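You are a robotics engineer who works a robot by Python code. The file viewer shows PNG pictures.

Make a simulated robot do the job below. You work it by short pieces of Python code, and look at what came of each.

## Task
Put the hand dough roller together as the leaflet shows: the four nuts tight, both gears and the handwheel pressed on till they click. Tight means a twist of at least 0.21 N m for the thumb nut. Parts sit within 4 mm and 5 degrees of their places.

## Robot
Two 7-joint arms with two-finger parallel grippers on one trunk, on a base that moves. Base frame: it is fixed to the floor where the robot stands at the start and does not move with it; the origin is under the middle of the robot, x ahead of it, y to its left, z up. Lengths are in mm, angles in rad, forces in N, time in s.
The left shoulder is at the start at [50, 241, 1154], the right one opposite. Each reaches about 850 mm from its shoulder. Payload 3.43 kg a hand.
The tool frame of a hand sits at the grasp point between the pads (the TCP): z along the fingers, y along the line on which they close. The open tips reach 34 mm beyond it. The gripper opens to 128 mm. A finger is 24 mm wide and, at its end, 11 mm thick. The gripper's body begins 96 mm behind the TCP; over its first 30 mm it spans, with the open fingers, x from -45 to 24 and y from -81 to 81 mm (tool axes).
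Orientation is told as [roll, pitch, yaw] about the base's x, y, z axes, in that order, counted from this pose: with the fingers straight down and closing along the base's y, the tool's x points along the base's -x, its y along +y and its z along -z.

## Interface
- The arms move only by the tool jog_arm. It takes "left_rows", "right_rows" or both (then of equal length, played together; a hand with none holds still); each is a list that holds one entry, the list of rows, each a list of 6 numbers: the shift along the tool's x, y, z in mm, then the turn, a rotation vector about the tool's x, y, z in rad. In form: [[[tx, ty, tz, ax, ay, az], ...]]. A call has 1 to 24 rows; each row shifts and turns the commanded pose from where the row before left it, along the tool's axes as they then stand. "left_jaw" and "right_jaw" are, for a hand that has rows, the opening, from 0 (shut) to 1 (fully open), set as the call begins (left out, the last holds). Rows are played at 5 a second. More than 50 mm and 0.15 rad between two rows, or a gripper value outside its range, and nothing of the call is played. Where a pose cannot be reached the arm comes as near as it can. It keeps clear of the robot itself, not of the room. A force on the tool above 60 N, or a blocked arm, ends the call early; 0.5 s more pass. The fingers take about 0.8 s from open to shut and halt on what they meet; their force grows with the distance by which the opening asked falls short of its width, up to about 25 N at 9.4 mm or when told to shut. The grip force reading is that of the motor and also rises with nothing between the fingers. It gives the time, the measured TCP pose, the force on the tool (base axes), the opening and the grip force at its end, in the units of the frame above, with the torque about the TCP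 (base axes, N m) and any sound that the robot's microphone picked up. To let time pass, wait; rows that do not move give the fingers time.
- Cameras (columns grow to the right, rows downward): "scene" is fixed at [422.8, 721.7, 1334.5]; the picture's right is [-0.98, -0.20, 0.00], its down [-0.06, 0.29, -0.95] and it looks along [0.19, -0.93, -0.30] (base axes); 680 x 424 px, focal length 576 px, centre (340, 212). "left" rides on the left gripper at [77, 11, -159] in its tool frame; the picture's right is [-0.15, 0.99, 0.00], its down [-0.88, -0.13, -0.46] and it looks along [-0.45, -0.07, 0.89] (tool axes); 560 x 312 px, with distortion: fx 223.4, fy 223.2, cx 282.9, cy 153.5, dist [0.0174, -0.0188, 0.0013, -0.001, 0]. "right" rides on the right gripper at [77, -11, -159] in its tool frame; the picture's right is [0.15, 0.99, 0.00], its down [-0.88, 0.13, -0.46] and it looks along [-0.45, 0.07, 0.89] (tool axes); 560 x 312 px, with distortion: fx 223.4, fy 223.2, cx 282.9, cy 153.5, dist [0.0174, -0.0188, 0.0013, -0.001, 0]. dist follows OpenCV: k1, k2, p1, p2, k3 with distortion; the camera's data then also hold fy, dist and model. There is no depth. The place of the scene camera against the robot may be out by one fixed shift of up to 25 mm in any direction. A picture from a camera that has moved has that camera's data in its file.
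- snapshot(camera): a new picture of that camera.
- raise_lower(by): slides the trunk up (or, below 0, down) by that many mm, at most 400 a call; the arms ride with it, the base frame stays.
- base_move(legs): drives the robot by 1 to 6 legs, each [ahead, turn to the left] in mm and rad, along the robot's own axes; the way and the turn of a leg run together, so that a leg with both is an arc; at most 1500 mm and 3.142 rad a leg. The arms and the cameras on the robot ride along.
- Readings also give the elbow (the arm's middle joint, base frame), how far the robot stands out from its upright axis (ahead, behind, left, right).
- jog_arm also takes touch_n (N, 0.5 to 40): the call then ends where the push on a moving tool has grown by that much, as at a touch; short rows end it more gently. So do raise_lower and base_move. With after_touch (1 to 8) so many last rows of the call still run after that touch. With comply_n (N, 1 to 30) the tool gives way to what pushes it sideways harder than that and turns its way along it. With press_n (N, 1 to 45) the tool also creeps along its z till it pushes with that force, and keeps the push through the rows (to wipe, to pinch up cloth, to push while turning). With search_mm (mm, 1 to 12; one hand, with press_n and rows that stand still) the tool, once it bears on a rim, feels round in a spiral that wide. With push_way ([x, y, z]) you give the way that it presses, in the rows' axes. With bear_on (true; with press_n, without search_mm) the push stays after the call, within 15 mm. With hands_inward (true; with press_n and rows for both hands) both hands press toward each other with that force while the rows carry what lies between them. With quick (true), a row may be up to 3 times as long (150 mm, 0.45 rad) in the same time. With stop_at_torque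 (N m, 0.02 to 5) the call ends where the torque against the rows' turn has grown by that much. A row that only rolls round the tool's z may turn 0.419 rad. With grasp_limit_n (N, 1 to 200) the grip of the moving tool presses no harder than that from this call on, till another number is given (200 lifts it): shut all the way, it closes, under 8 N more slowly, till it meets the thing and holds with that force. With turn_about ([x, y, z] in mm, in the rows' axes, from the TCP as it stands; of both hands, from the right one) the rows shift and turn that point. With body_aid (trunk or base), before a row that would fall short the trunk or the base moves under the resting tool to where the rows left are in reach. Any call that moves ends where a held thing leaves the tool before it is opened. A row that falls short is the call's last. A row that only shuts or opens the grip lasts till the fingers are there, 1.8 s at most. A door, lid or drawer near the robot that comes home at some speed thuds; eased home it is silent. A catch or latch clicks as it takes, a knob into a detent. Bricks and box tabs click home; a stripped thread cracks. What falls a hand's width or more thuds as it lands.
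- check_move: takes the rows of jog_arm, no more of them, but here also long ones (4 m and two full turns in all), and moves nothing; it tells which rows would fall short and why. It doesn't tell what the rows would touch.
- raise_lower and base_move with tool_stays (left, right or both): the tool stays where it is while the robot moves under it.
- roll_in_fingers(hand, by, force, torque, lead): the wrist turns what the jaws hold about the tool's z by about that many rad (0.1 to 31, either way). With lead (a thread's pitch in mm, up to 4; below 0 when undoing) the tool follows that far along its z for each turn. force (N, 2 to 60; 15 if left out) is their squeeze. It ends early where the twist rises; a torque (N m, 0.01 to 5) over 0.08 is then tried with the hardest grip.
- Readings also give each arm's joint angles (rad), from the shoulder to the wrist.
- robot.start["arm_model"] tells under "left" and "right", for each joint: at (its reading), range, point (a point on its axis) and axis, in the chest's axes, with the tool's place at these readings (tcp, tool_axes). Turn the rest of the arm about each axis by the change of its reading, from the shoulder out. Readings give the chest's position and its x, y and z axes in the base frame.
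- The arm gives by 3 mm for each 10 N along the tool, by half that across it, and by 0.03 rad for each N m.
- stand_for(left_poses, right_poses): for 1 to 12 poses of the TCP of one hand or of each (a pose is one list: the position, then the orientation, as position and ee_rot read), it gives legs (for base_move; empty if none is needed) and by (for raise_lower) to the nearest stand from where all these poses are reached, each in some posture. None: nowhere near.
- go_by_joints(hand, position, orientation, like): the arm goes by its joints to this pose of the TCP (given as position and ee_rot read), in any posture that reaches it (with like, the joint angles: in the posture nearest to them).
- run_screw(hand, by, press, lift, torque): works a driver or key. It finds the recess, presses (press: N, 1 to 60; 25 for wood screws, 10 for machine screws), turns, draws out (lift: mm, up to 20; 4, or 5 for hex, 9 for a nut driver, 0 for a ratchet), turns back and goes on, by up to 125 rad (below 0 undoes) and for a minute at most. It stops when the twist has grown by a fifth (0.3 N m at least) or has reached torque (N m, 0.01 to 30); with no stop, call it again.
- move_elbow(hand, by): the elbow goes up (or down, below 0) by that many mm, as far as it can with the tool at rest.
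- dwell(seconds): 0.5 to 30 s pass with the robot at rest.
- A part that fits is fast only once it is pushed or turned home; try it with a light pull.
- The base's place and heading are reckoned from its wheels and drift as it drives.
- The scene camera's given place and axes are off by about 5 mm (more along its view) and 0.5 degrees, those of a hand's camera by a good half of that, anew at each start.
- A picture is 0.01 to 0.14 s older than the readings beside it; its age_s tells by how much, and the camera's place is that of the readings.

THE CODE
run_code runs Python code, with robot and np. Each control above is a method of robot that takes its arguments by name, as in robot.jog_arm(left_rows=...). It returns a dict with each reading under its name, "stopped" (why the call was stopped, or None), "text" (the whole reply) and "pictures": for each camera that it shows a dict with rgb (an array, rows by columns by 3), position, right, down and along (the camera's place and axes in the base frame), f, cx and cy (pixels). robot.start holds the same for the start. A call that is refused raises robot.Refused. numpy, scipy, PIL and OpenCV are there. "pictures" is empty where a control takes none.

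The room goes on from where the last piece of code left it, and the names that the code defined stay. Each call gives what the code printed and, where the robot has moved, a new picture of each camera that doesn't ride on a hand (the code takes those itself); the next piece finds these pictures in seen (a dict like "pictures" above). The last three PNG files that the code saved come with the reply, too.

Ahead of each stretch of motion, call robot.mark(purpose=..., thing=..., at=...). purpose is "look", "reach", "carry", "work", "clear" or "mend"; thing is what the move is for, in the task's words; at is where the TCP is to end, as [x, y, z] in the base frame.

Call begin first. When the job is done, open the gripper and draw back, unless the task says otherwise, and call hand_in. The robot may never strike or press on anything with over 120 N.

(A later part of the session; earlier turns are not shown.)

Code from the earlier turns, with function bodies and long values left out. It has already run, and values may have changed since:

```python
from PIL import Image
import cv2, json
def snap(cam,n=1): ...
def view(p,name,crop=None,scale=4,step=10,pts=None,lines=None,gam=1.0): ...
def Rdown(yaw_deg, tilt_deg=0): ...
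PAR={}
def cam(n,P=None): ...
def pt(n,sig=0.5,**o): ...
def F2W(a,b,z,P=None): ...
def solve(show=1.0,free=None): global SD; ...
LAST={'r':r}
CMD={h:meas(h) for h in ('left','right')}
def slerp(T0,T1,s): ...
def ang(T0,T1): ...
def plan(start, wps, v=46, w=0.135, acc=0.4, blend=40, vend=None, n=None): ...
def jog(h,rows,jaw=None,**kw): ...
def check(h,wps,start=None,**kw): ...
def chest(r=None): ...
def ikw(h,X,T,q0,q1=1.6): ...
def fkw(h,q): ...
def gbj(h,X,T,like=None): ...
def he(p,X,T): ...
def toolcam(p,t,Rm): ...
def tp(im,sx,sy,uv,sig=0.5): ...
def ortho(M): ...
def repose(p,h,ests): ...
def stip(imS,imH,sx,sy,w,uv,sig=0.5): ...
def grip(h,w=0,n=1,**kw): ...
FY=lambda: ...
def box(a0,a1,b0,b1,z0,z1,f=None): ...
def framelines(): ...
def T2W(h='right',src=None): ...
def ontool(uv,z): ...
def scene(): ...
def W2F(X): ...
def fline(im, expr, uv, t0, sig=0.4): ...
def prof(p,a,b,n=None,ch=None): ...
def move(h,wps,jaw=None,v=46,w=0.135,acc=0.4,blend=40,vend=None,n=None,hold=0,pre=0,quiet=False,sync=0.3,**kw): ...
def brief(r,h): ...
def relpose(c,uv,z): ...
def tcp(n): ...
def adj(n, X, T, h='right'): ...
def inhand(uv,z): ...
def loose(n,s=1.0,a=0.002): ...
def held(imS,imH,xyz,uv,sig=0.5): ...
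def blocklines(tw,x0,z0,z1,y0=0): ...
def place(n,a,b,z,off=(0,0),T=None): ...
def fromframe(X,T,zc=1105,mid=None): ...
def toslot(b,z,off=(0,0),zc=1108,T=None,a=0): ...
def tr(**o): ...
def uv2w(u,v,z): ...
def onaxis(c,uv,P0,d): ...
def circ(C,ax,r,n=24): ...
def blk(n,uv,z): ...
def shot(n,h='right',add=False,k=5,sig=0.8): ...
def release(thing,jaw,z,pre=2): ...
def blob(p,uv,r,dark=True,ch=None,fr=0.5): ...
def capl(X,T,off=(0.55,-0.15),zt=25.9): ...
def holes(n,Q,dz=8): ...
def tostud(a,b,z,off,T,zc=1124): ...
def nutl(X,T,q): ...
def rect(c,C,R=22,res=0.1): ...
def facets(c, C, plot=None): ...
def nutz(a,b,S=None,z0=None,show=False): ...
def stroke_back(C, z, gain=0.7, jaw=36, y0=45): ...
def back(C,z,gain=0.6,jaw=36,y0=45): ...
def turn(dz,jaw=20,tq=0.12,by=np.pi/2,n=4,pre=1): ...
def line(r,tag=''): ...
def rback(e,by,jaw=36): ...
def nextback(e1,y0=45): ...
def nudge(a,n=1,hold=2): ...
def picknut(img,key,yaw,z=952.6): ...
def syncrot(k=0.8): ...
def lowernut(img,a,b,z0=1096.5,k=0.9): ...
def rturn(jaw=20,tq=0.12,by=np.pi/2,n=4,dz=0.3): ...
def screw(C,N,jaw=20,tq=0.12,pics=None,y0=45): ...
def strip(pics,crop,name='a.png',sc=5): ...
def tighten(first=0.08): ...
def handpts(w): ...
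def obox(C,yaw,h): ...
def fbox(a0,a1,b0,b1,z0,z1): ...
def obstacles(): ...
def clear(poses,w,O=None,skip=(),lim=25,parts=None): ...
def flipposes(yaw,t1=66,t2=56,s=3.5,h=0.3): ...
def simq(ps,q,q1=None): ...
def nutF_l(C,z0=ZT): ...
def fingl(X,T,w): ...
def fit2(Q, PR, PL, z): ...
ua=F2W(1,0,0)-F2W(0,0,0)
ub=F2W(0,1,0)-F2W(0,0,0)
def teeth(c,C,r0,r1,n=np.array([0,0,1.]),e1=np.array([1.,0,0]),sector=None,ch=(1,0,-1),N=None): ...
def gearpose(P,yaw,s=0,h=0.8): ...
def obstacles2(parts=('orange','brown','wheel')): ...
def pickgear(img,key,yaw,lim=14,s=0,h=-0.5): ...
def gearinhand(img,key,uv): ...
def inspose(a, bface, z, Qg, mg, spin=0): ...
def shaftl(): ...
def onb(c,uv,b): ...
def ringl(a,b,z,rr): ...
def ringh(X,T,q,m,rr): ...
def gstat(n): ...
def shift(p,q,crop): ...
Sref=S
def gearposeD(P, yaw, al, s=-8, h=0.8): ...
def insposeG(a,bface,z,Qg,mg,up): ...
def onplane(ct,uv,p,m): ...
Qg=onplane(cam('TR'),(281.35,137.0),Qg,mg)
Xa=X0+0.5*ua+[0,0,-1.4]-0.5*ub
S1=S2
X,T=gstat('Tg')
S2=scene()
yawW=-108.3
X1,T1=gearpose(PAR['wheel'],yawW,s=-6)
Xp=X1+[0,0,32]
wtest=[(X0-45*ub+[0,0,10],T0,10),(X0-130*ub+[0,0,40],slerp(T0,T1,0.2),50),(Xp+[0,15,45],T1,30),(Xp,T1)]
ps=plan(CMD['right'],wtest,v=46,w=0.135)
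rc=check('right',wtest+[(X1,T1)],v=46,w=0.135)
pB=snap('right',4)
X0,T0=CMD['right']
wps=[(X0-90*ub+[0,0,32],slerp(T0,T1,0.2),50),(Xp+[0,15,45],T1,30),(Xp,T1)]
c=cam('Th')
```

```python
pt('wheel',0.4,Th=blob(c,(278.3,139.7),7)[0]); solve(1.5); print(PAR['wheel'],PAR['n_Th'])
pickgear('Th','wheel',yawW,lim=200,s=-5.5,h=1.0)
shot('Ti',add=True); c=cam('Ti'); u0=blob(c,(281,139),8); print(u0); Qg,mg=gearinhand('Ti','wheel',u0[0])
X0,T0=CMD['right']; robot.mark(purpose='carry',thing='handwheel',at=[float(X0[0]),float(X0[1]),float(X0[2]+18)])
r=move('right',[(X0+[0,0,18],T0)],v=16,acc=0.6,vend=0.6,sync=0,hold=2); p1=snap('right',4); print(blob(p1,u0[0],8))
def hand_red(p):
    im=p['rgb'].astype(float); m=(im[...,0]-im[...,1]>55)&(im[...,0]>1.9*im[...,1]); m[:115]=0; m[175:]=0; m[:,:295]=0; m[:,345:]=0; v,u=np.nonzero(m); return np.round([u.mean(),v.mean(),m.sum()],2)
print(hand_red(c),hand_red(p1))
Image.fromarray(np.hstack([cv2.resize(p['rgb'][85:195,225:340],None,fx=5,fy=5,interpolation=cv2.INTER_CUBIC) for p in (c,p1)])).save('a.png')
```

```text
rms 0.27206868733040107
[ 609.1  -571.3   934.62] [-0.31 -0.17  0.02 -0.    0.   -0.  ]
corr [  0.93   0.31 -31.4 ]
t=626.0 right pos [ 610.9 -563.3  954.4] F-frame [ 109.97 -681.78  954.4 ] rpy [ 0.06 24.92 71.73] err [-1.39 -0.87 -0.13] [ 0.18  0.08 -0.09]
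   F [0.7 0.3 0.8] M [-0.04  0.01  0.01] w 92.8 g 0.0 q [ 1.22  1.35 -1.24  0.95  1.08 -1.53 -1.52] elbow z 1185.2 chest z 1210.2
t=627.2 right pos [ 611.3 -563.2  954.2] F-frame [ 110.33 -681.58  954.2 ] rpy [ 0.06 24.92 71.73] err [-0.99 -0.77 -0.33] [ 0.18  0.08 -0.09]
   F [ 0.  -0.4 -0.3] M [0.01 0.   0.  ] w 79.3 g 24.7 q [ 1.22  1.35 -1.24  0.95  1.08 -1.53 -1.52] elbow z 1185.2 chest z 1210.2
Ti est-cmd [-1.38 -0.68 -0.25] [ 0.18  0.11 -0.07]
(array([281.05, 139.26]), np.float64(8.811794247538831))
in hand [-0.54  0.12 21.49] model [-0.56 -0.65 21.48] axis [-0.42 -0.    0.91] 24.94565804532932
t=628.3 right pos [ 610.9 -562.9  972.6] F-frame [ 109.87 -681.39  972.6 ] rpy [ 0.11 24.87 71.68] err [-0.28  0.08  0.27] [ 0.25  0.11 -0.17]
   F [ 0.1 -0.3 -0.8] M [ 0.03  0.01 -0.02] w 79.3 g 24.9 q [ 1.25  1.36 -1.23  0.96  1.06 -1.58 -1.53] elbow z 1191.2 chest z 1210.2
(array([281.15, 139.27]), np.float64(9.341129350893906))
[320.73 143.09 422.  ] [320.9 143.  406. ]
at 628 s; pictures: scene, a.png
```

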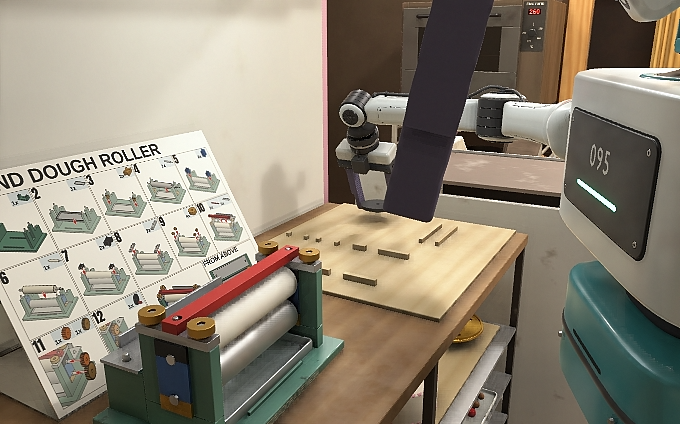

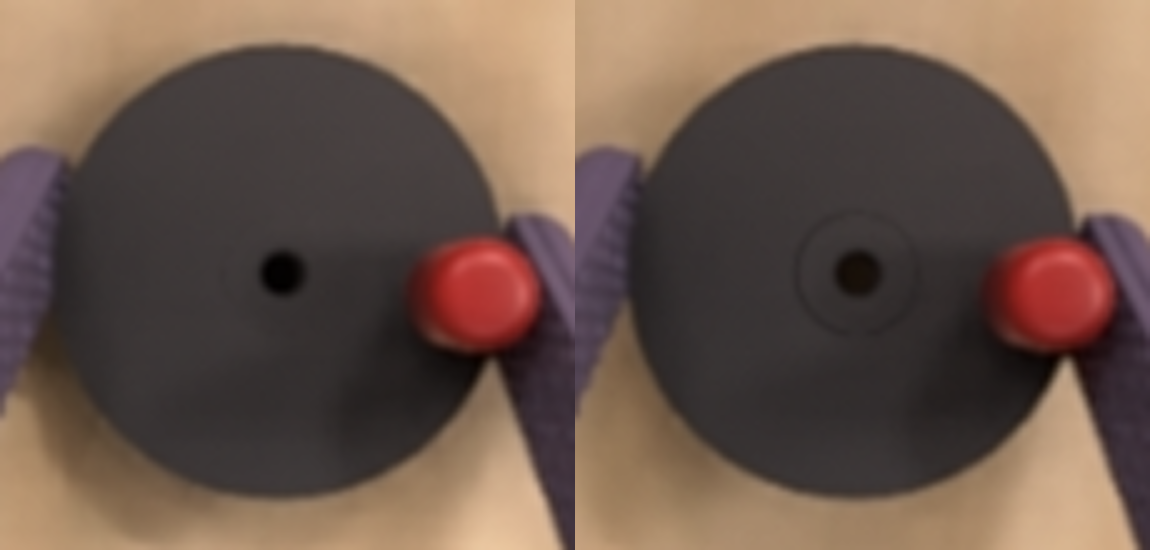

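```python
Xi,Ti=insposeG(-0.2,-163.7-9-17.4,971.4,Qg,mg,False); syncrot(0.6); X0,T0=CMD['right']
robot.mark(purpose='carry',thing='handwheel',at=[float(x) for x in Xi+28*ub])
wps=[(X0+[0,20,42],slerp(T0,Ti,0.04),30),(Xi-110*ub+[0,0,26],slerp(T0,Ti,0.88),55),(Xi-28*ub+[0,0,2],Ti,18),(Xi,Ti)]
ps=plan(CMD['right'],wps,v=34,w=0.10,acc=0.25); clear(ps,80,obstacles2(()),lim=25); rc=check('right',wps,v=34,w=0.10,acc=0.25)
print([(round(W2F(X+T@Qg)[1]),round(float((X+T@(Qg+3*mg))[2]-max(40*np.hypot(*(T@mg)[:2])+3*abs((T@mg)[2]),15*abs((T@mg)[2]))))) for X,T in ps])
assert 'every row' in rc['text']
r=move('right',wps,v=34,w=0.10,acc=0.25,sync=0)
shot('Tj',add=True); c=cam('Tj'); X,T=tcp('Tj'); print('face',W2F(X+T@Qg),'axis',W2F(F2W(0,0,0)+T@mg),hand_red(c))
view(c,'a.png',crop=(210,80,350,210),scale=8,lines=framelines()+[ringl(0.7,-143.6,1017.5,4),ringh(X,T,Qg,mg,39.8)],pts=[X+T@Qg],gam=0.7)
view(c,'b.png',crop=(268,127,293,153),scale=36,step=5,gam=0.5,lines=[ringl(-0.2,-163.7,971.4,3.2),ringh(X,T,Qg,mg,3.9),ringh(X,T,Qg+17.4*mg,mg,3.9)])
```

```text
clear: {('cam', 'rails'): (16.3, 21), ('finger', 'board'): (24.6, 0)} of 22
22 rows: every row is in reach
[(-687, 940), (-681, 953), (-665, 970), (-640, 975), (-613, 974), (-586, 971), (-560, 967), (-533, 964), (-506, 961), (-480, 958), (-453, 956), (-427, 955), (-400, 953), (-374, 953), (-348, 953), (-321, 952), (-289, 949), (-257, 943), (-229, 936), (-208, 933), (-195, 932), (-190, 931)]
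t=633.4 right pos [624.4 -78.8 979.4] F-frame [  -0.22 -209.78  979.4 ] rpy [ -0.4  -64.97  75.92] err [-0.14  0.07 -0.58] [-0.12 -0.14  0.24]
   F [ 0.5 -0.1 -0.1] M [-0.03  0.01  0.01] w 79.3 g 25.7 q [ 1.13  1.52 -1.53  1.81  2.78 -0.81 -1.71] elbow z 1193.7 chest z 1206.7
Tj est-cmd [-0.51 -0.14 -1.09] [-0.12 -0.16  0.21]
face [  -0.6  -190.32  970.5 ] axis [-0.  1. -0.] [318.75 143.66 323.  ]
at 633 s; pictures: scene, a.png, b.png
```

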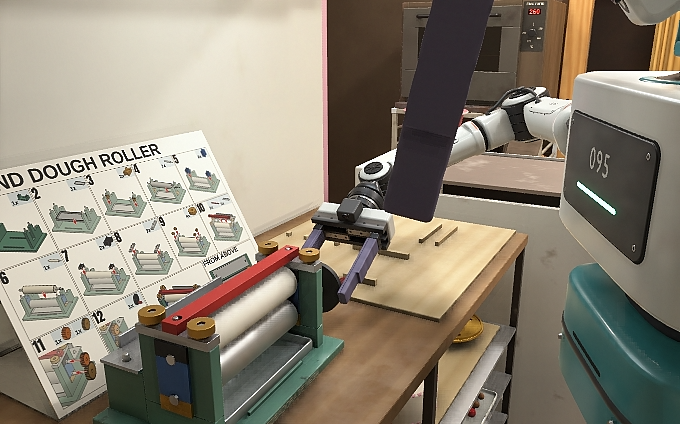

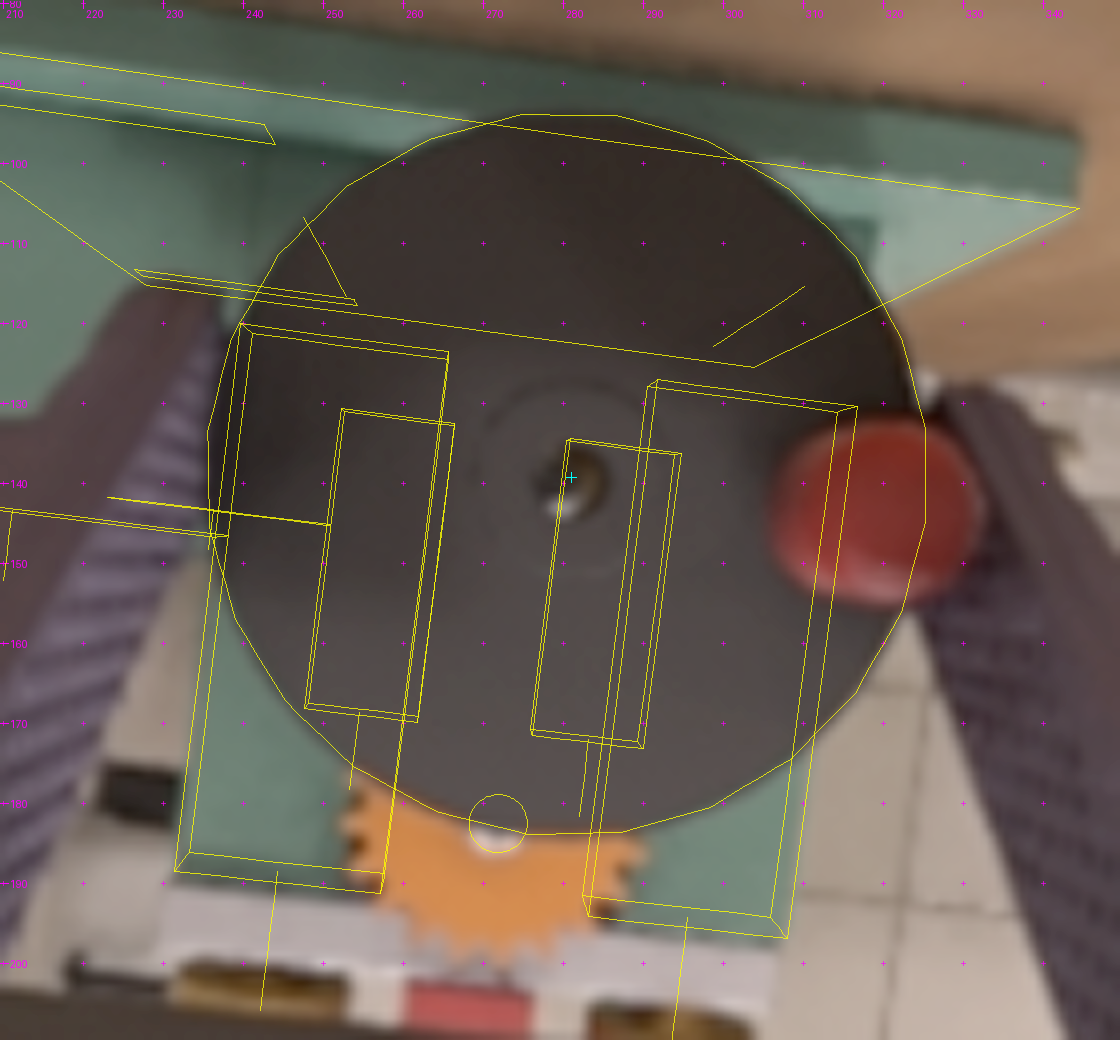

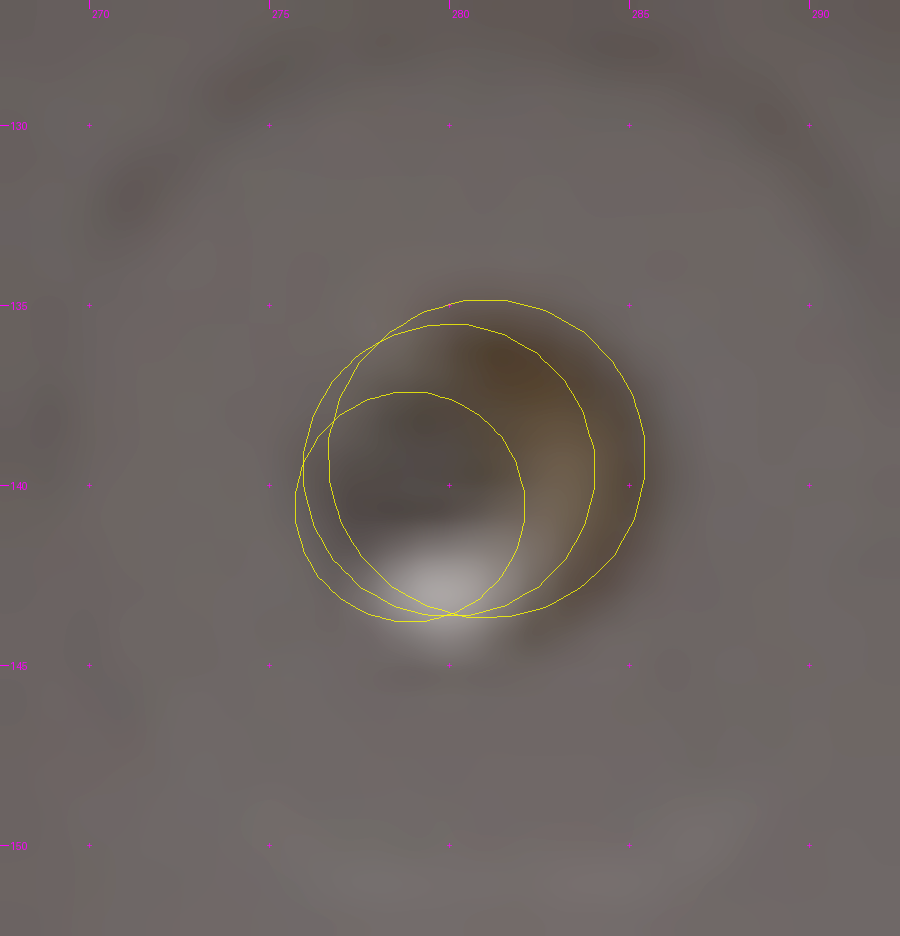

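```python
syncrot(0.6); X0,T0=CMD['right']
r=move('right',[(X0+0.3*ua+[0,0,0.8]+7*ub,T0)],v=3,sync=0,touch_n=4)
X,T=gstat('Tk'); c=cam('Tk')
view(c,'b.png',crop=(268,127,293,153),scale=36,step=5,gam=0.5,lines=[ringl(-0.4,-163.7,971.5,3.2),ringh(X,T,Qg,mg,3.9),ringh(X,T,Qg+17.4*mg,mg,3.9)])
```

```text
t=634.8 right pos [626.1 -72.4 980.5] F-frame [  -0.2  -203.16  980.5 ] rpy [ -0.4  -64.97  75.92] err [-0.11 -0.11  0.59] [-0.05 -0.06  0.1 ]
   F [-1.3  0.3 -1.1] M [-0.03  0.    0.01] w 79.3 g 24.9 q [ 1.13  1.52 -1.53  1.82  2.77 -0.8  -1.69] elbow z 1193.7 chest z 1206.7
Tk est-cmd [ 0.09 -0.82  0.54] [ 0.   -0.07  0.07]
outer face [  -0.1 -183.9  971.8] F(a,b,z) [-1.3 -0.  -1.1]
at 635 s; pictures: scene, b.png
```

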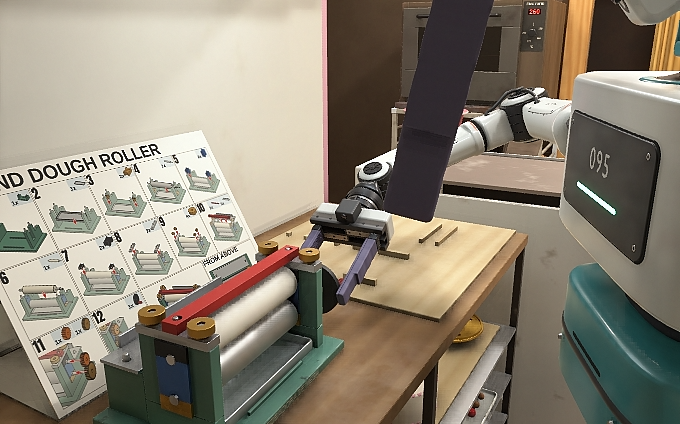

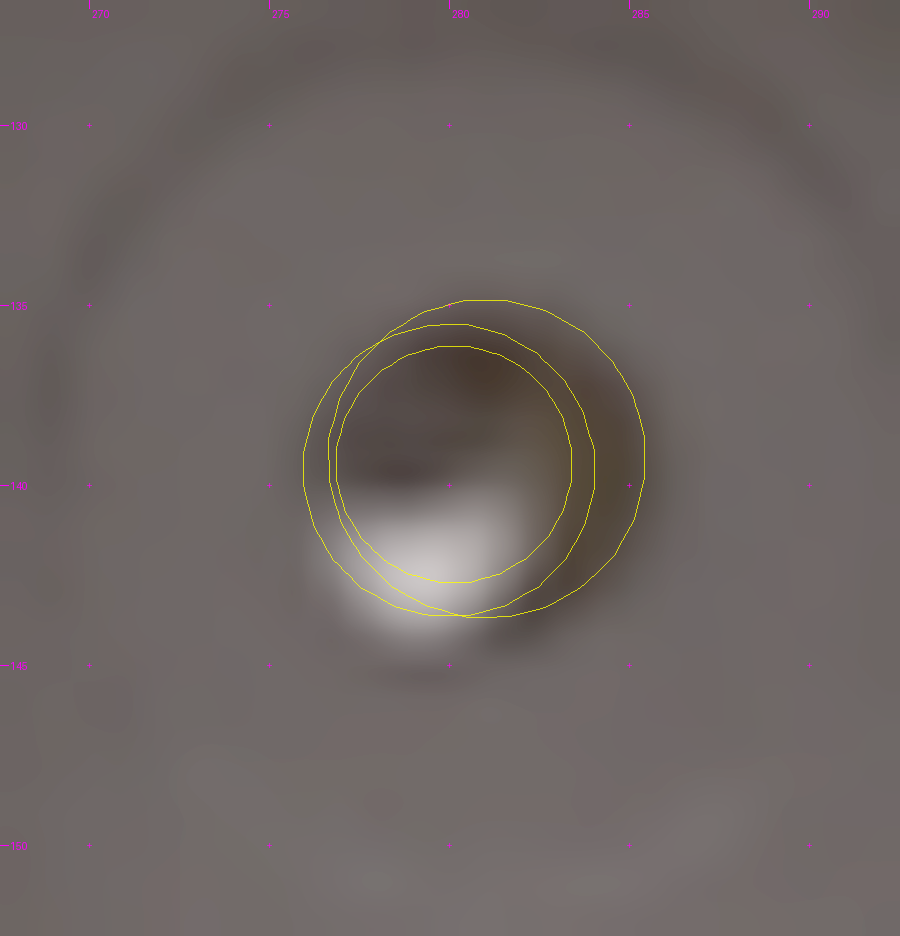

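```python
X0,T0=CMD['right']; Xa=X0+0.6*ua+[0,0,0.1]
robot.mark(purpose='work',thing='handwheel',at=[float(x) for x in Xa+26*ub])
r=move('right',[(Xa+1.0*ub,T0,0.3),(Xa+29*ub,T0)],v=2.2,sync=0,touch_n=6)
X,T=gstat('Tl'); c=cam('Tl'); S1=scene()
print('frame L',shift(Sref,S1,(195,310,225,360)),'lower shaft end',shift(Sref,S1,(166,391,181,407)))
view(c,'a.png',crop=(220,85,340,215),scale=8,pts=[X+T@Qg],gam=0.6)
```

```text
t=638.7 right pos [633.5 -47.5 978.7] F-frame [   0.62 -177.2   978.7 ] rpy [ -0.4  -64.86  75.75] err [-0.09  0.02 -1.74] [-0.16 -0.03 -0.08]
   F [-1.9 -0.8 -4.6] M [-0.06  0.02 -0.05] w 79.3 g 25.1 q [ 1.13  1.46 -1.52  1.84  2.72 -0.73 -1.62] elbow z 1187.2 chest z 1206.7
   >> heard: snap | stopped in row 16 (right hand): the force on the tool changed by as much as was asked; the commanded pose now lies on the row's line, as far along as the tool got
Tl est-cmd [-0.9   0.25 -1.52] [-0.16 -0.04 -0.06]
outer face [  -0.2 -157.5  970.6] F(a,b,z) [-1.6 -1.3 -4.6]
frame L (array([0.  , 0.03], dtype=float32), 0.997) lower shaft end (array([-0.39,  0.81], dtype=float32), 0.787)
at 639 s; pictures: scene, a.png
```

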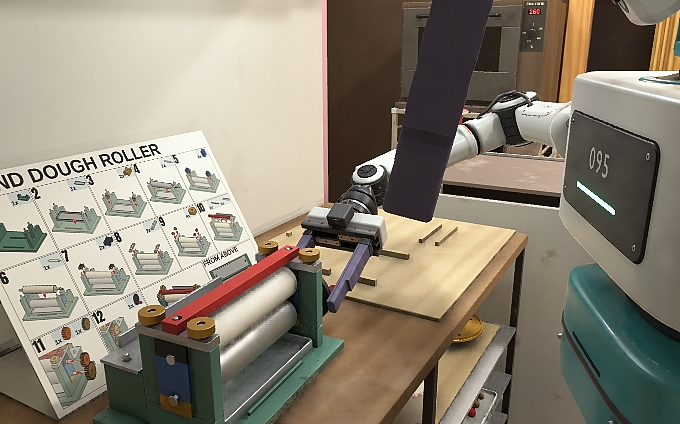

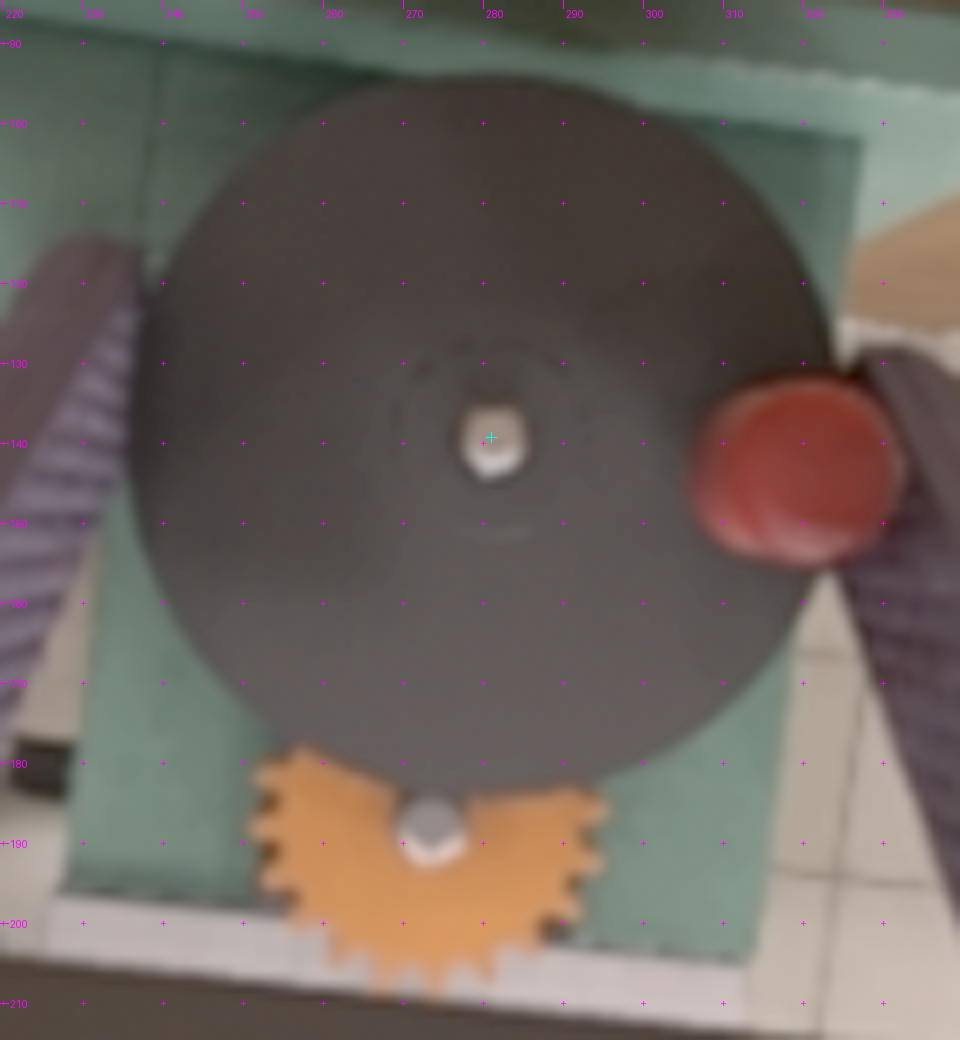

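```python
X0,T0=CMD['right']; print(W2F(X0)); robot.mark(purpose='work',thing='handwheel',at=[float(x) for x in X0-3*ub])
r=move('right',[(X0-4.2*ub+[0,0,-0.9],T0)],v=1.6,sync=0)
X,T=gstat('Tm'); S2=scene()
print('lower shaft end vs start',shift(Sref,S2,(166,391,181,407)),'vs pressed',shift(S1,S2,(166,391,181,407)))
Image.fromarray(np.hstack([cv2.resize(p['rgb'][345:418,155:193],None,fx=10,fy=10,interpolation=cv2.INTER_CUBIC) for p in (Sref,S1,S2)])).save('a.png')
view(cam('Tm'),'b.png',crop=(220,85,340,215),scale=7,pts=[X+T@Qg],gam=0.6)
```

```text
[  -0.03 -177.19  979.22]
t=639.7 right pos [632.2 -48.3 979. ] F-frame [  -0.43 -178.3   979.  ] rpy [ -0.52 -64.92  75.75] err [0.39 3.09 0.68] [-0.12 -0.09 -0.18]
   F [ 0.6  2.5 -4.1] M [-0.06 -0.01 -0.16] w 79.3 g 25.1 q [ 1.13  1.47 -1.52  1.84  2.72 -0.73 -1.63] elbow z 1186.9 chest z 1206.7
Tm est-cmd [0.17 2.46 1.21] [-0.12 -0.11 -0.21]
outer face [  -0.6 -159.4  970.9] F(a,b,z) [-0.1  2.6 -4.1]
lower shaft end vs start (array([0.81, 0.16], dtype=float32), 0.75) vs pressed (array([ 0.21, -0.43], dtype=float32), 0.626)
at 640 s; pictures: scene, a.png, b.png
```

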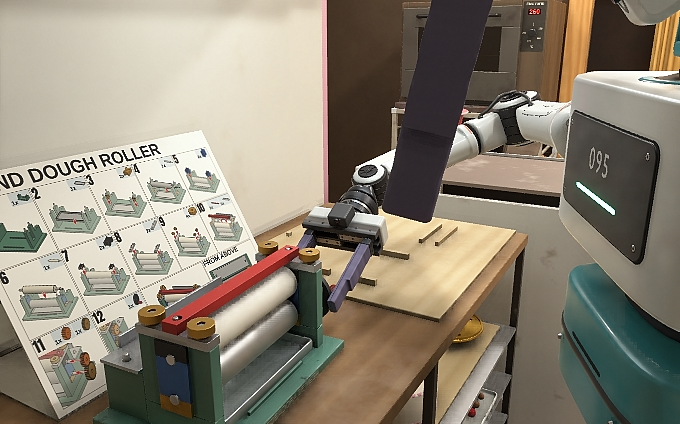

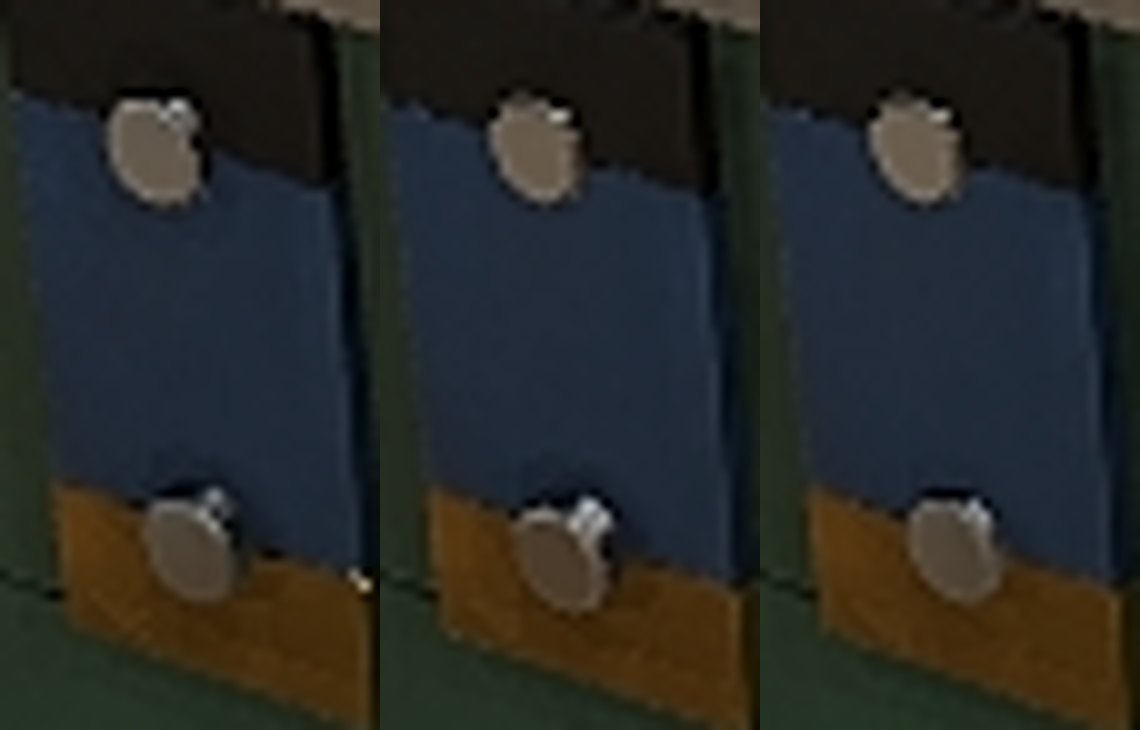

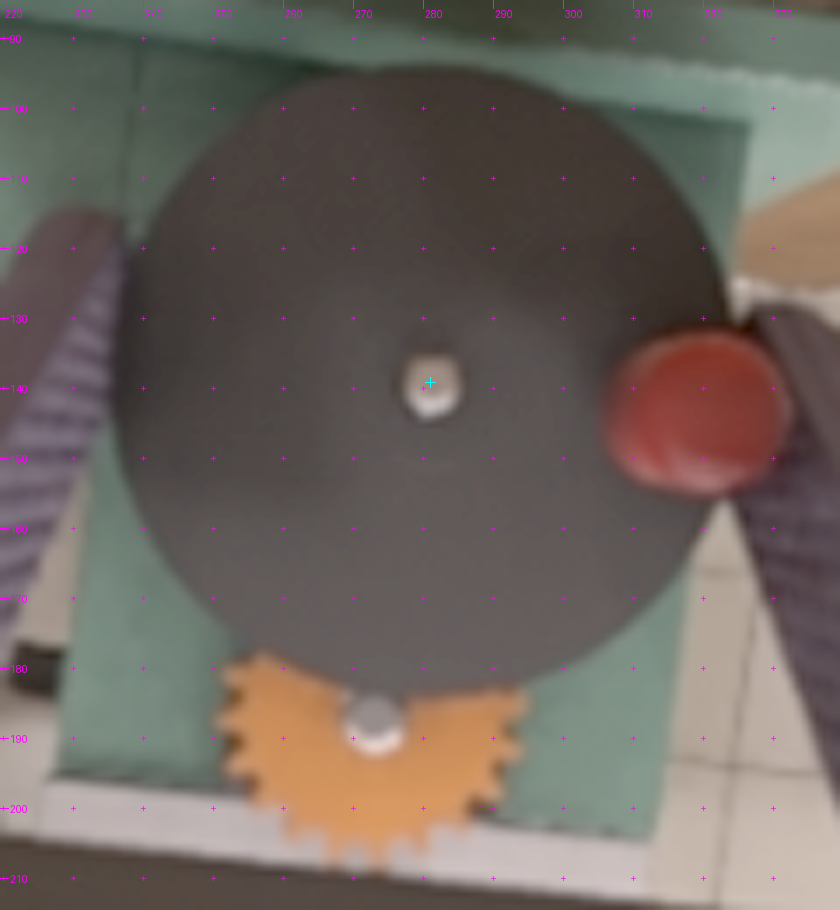

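```python
X0,T0=CMD['right']; Xe=F2W(-10,-235,1150); Te=Rdown(FY()+90,0)
robot.mark(purpose='clear',thing='handwheel',at=[float(x) for x in Xe])
wps=[(X0-62*ub+[0,0,14],T0,22),(Xe,Te)]
ps=plan(CMD['right'],wps,v=36,w=0.125,acc=0.3); O=obstacles2(()); O['hw']=fbox(-40,40,-161,-142,931,1011); O['hh']=fbox(-38,-20,-189,-160,962,980); clear(ps,98,O,lim=25)
r=move('right',wps,jaw=98,pre=1,v=36,w=0.125,acc=0.3,sync=0)
shot('Tn',add=True); c=cam('Tn'); S=scene()
view(c,'a.png',crop=(200,70,360,200),scale=7,step=0,gam=0.8)
view(S,'b.png',crop=(95,225,365,424),scale=4,step=0)
pl=snap('left',5); view(pl,'c.png',crop=(100,100,280,210),scale=6,step=0)
```

```text
clear: {('finger', 'hw'): (8.4, 0), ('finger', 'hh'): (11.4, 0), ('cam', 'rails'): (17.8, 0)} of 14
t=644.7 right pos [ 608.4 -100.5 1150.4] F-frame [ -10.17 -234.84 1150.4 ] rpy [-0.23 -0.11 75.17] err [-0.13  0.2   0.4 ] [ 0.05 -0.25 -0.09]
   F [-0.5  0.3 -0.3] M [-0.02  0.04  0.  ] w 98.3 g 0.0 q [ 1.81  1.03 -1.28  1.81  1.83 -2.01 -0.34] elbow z 1252.1 chest z 1205.7
Tn est-cmd [-0.5  -0.72 -0.01] [ 0.01 -0.22 -0.06]
at 645 s; pictures: scene, a.png, b.png, c.png
```

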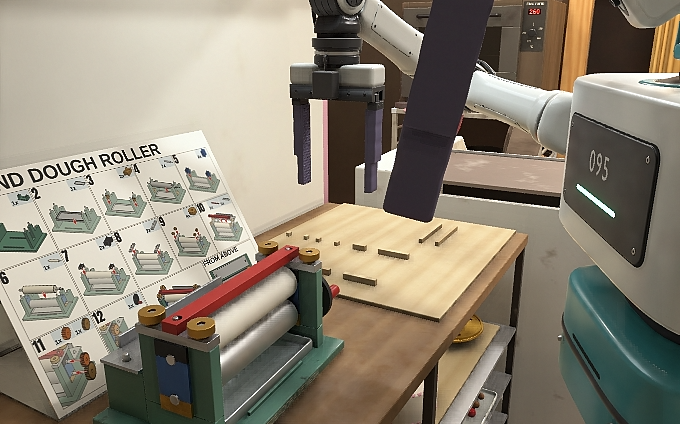

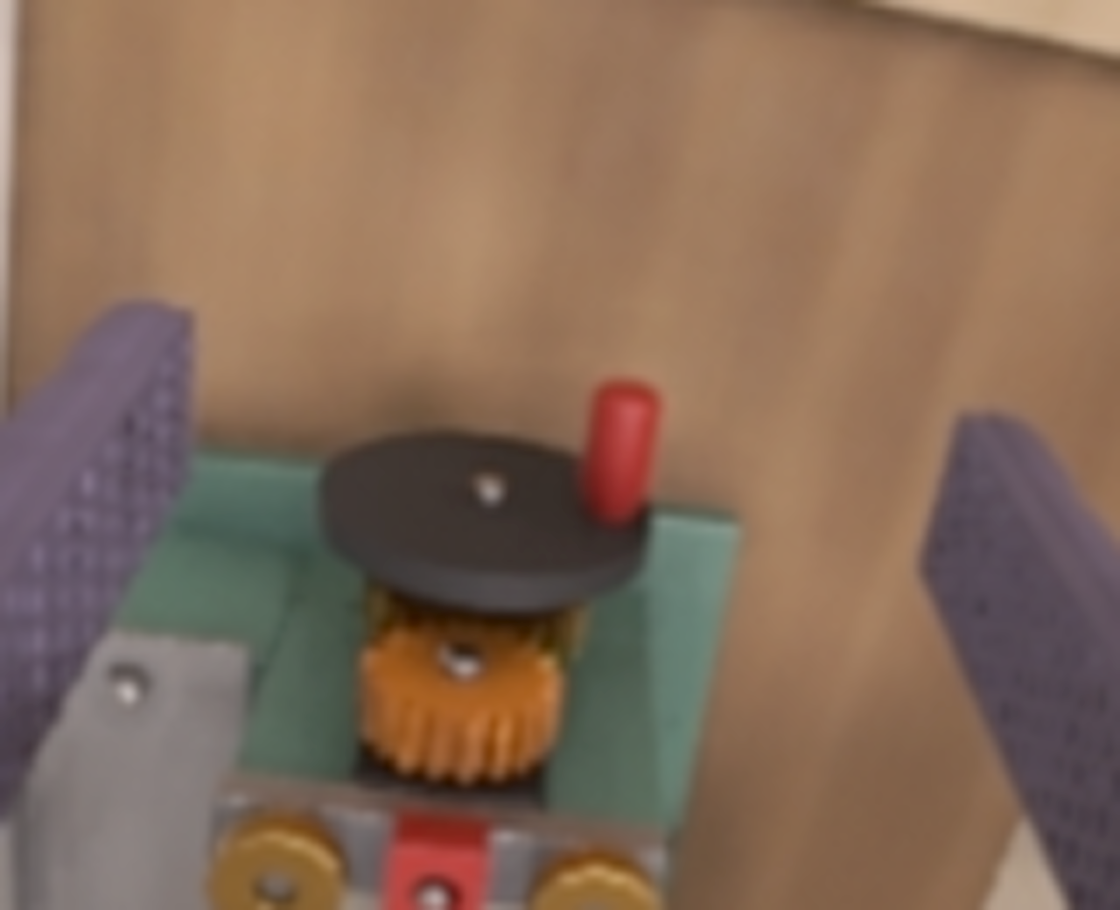

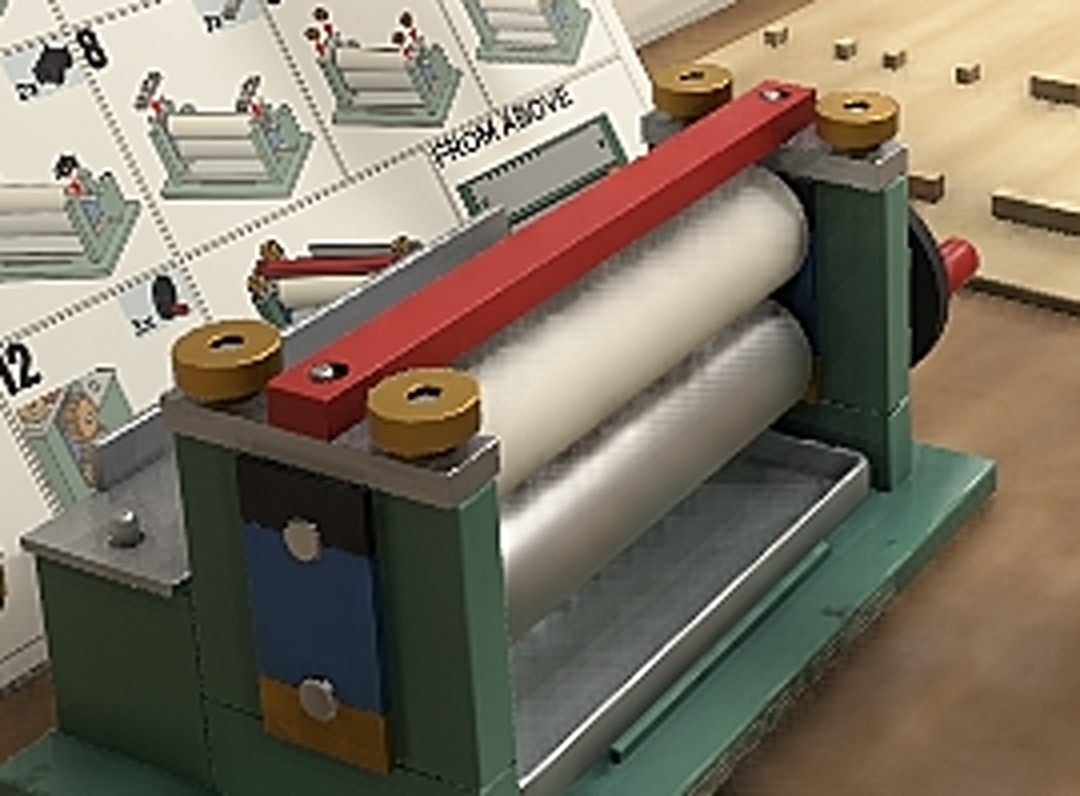

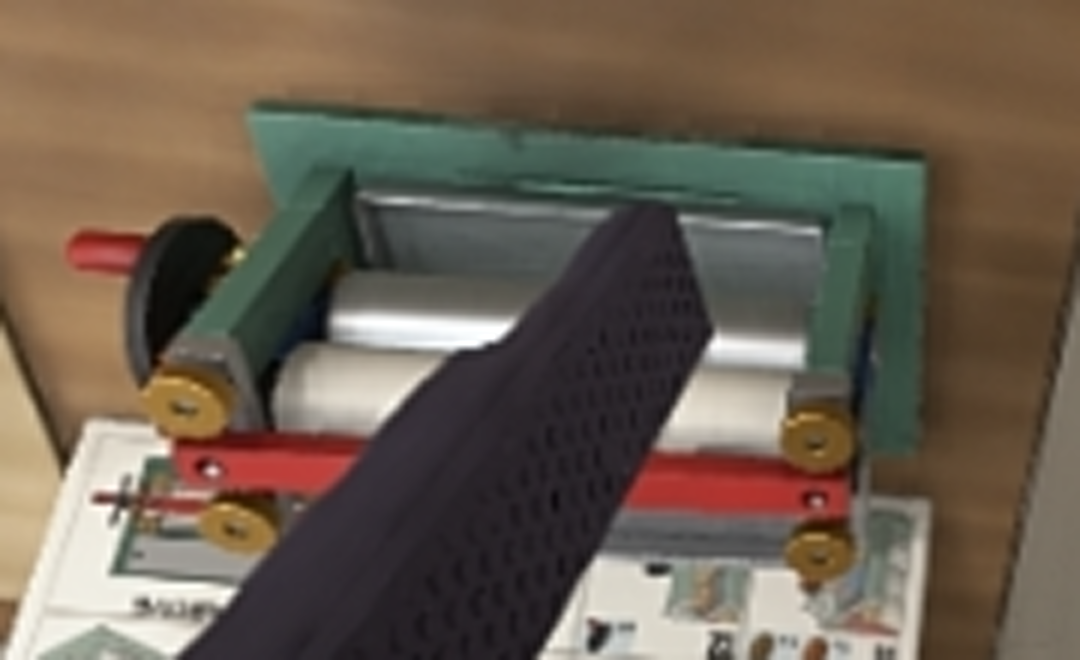

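```python
from PIL import Image
for cam in ["scene","right","left"]:
    r = robot.snapshot(camera=cam)
    im = Image.fromarray(np.asarray(r["pictures"][cam]["rgb"]).astype(np.uint8))
    im = im.resize((im.width*2, im.height*2), Image.LANCZOS)
    im.save(f"final_{cam}.png")
print(r["text"][:1500])
```

```text
taken
at 645 s; pictures: final_scene.png, final_right.png, final_left.png
```

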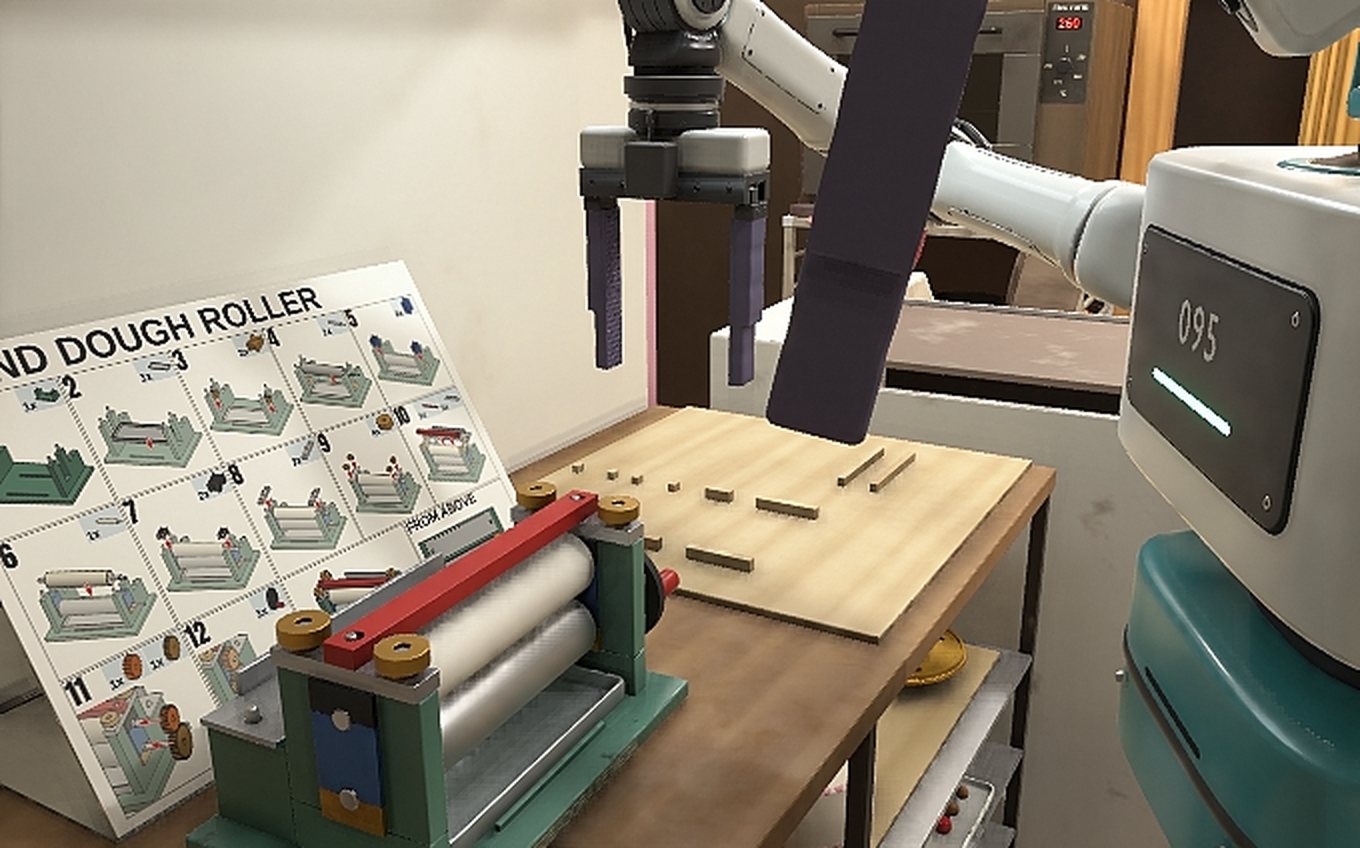

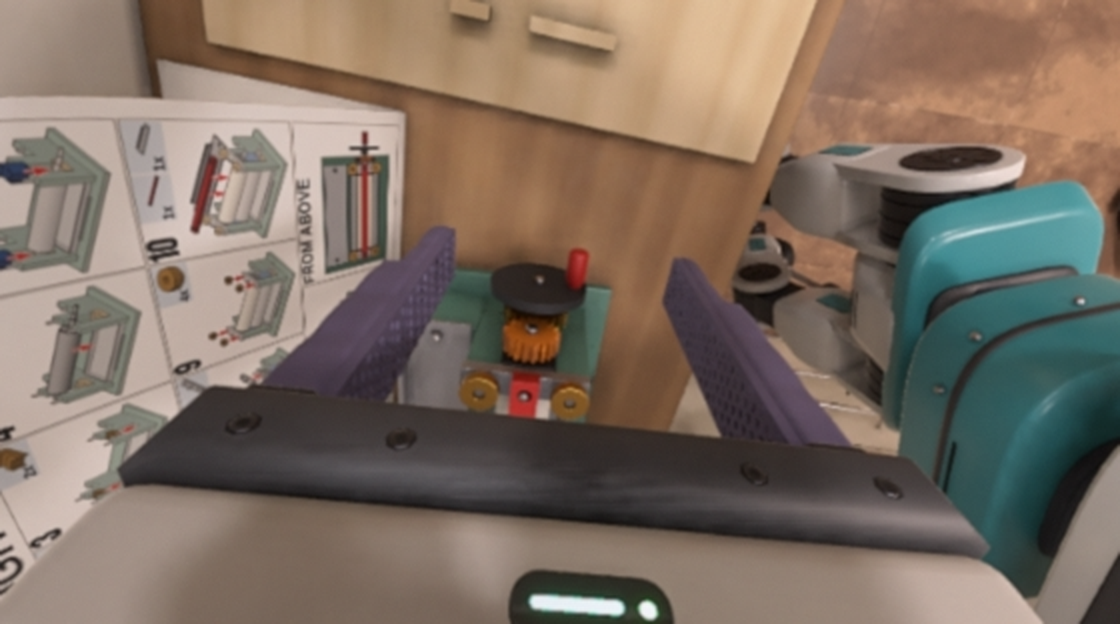

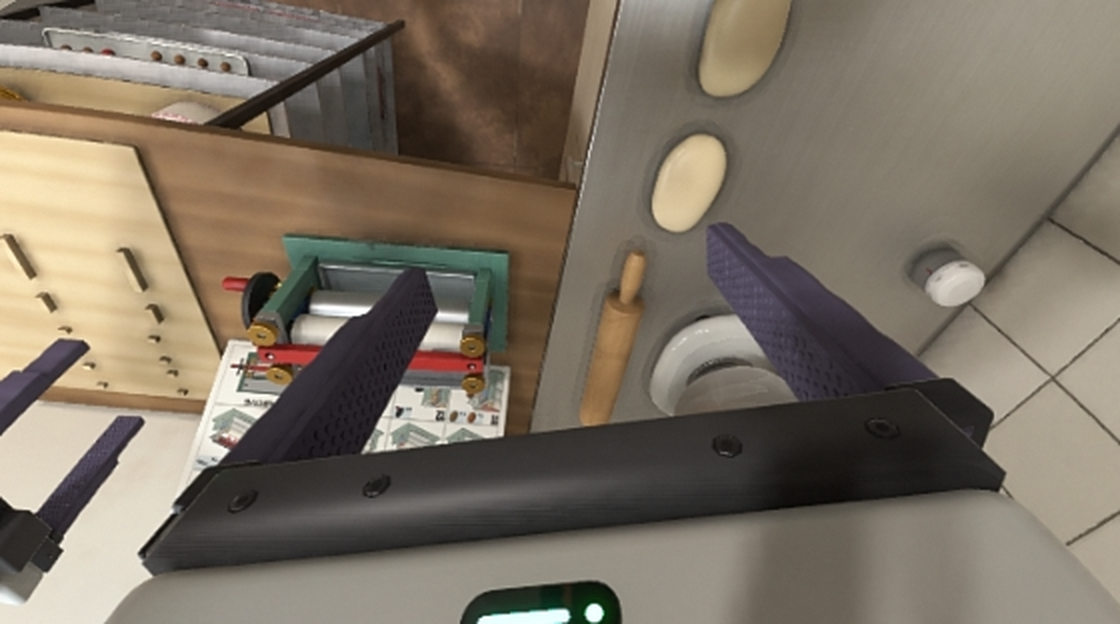

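Request:
hand_in()

```text
Handed in.
```

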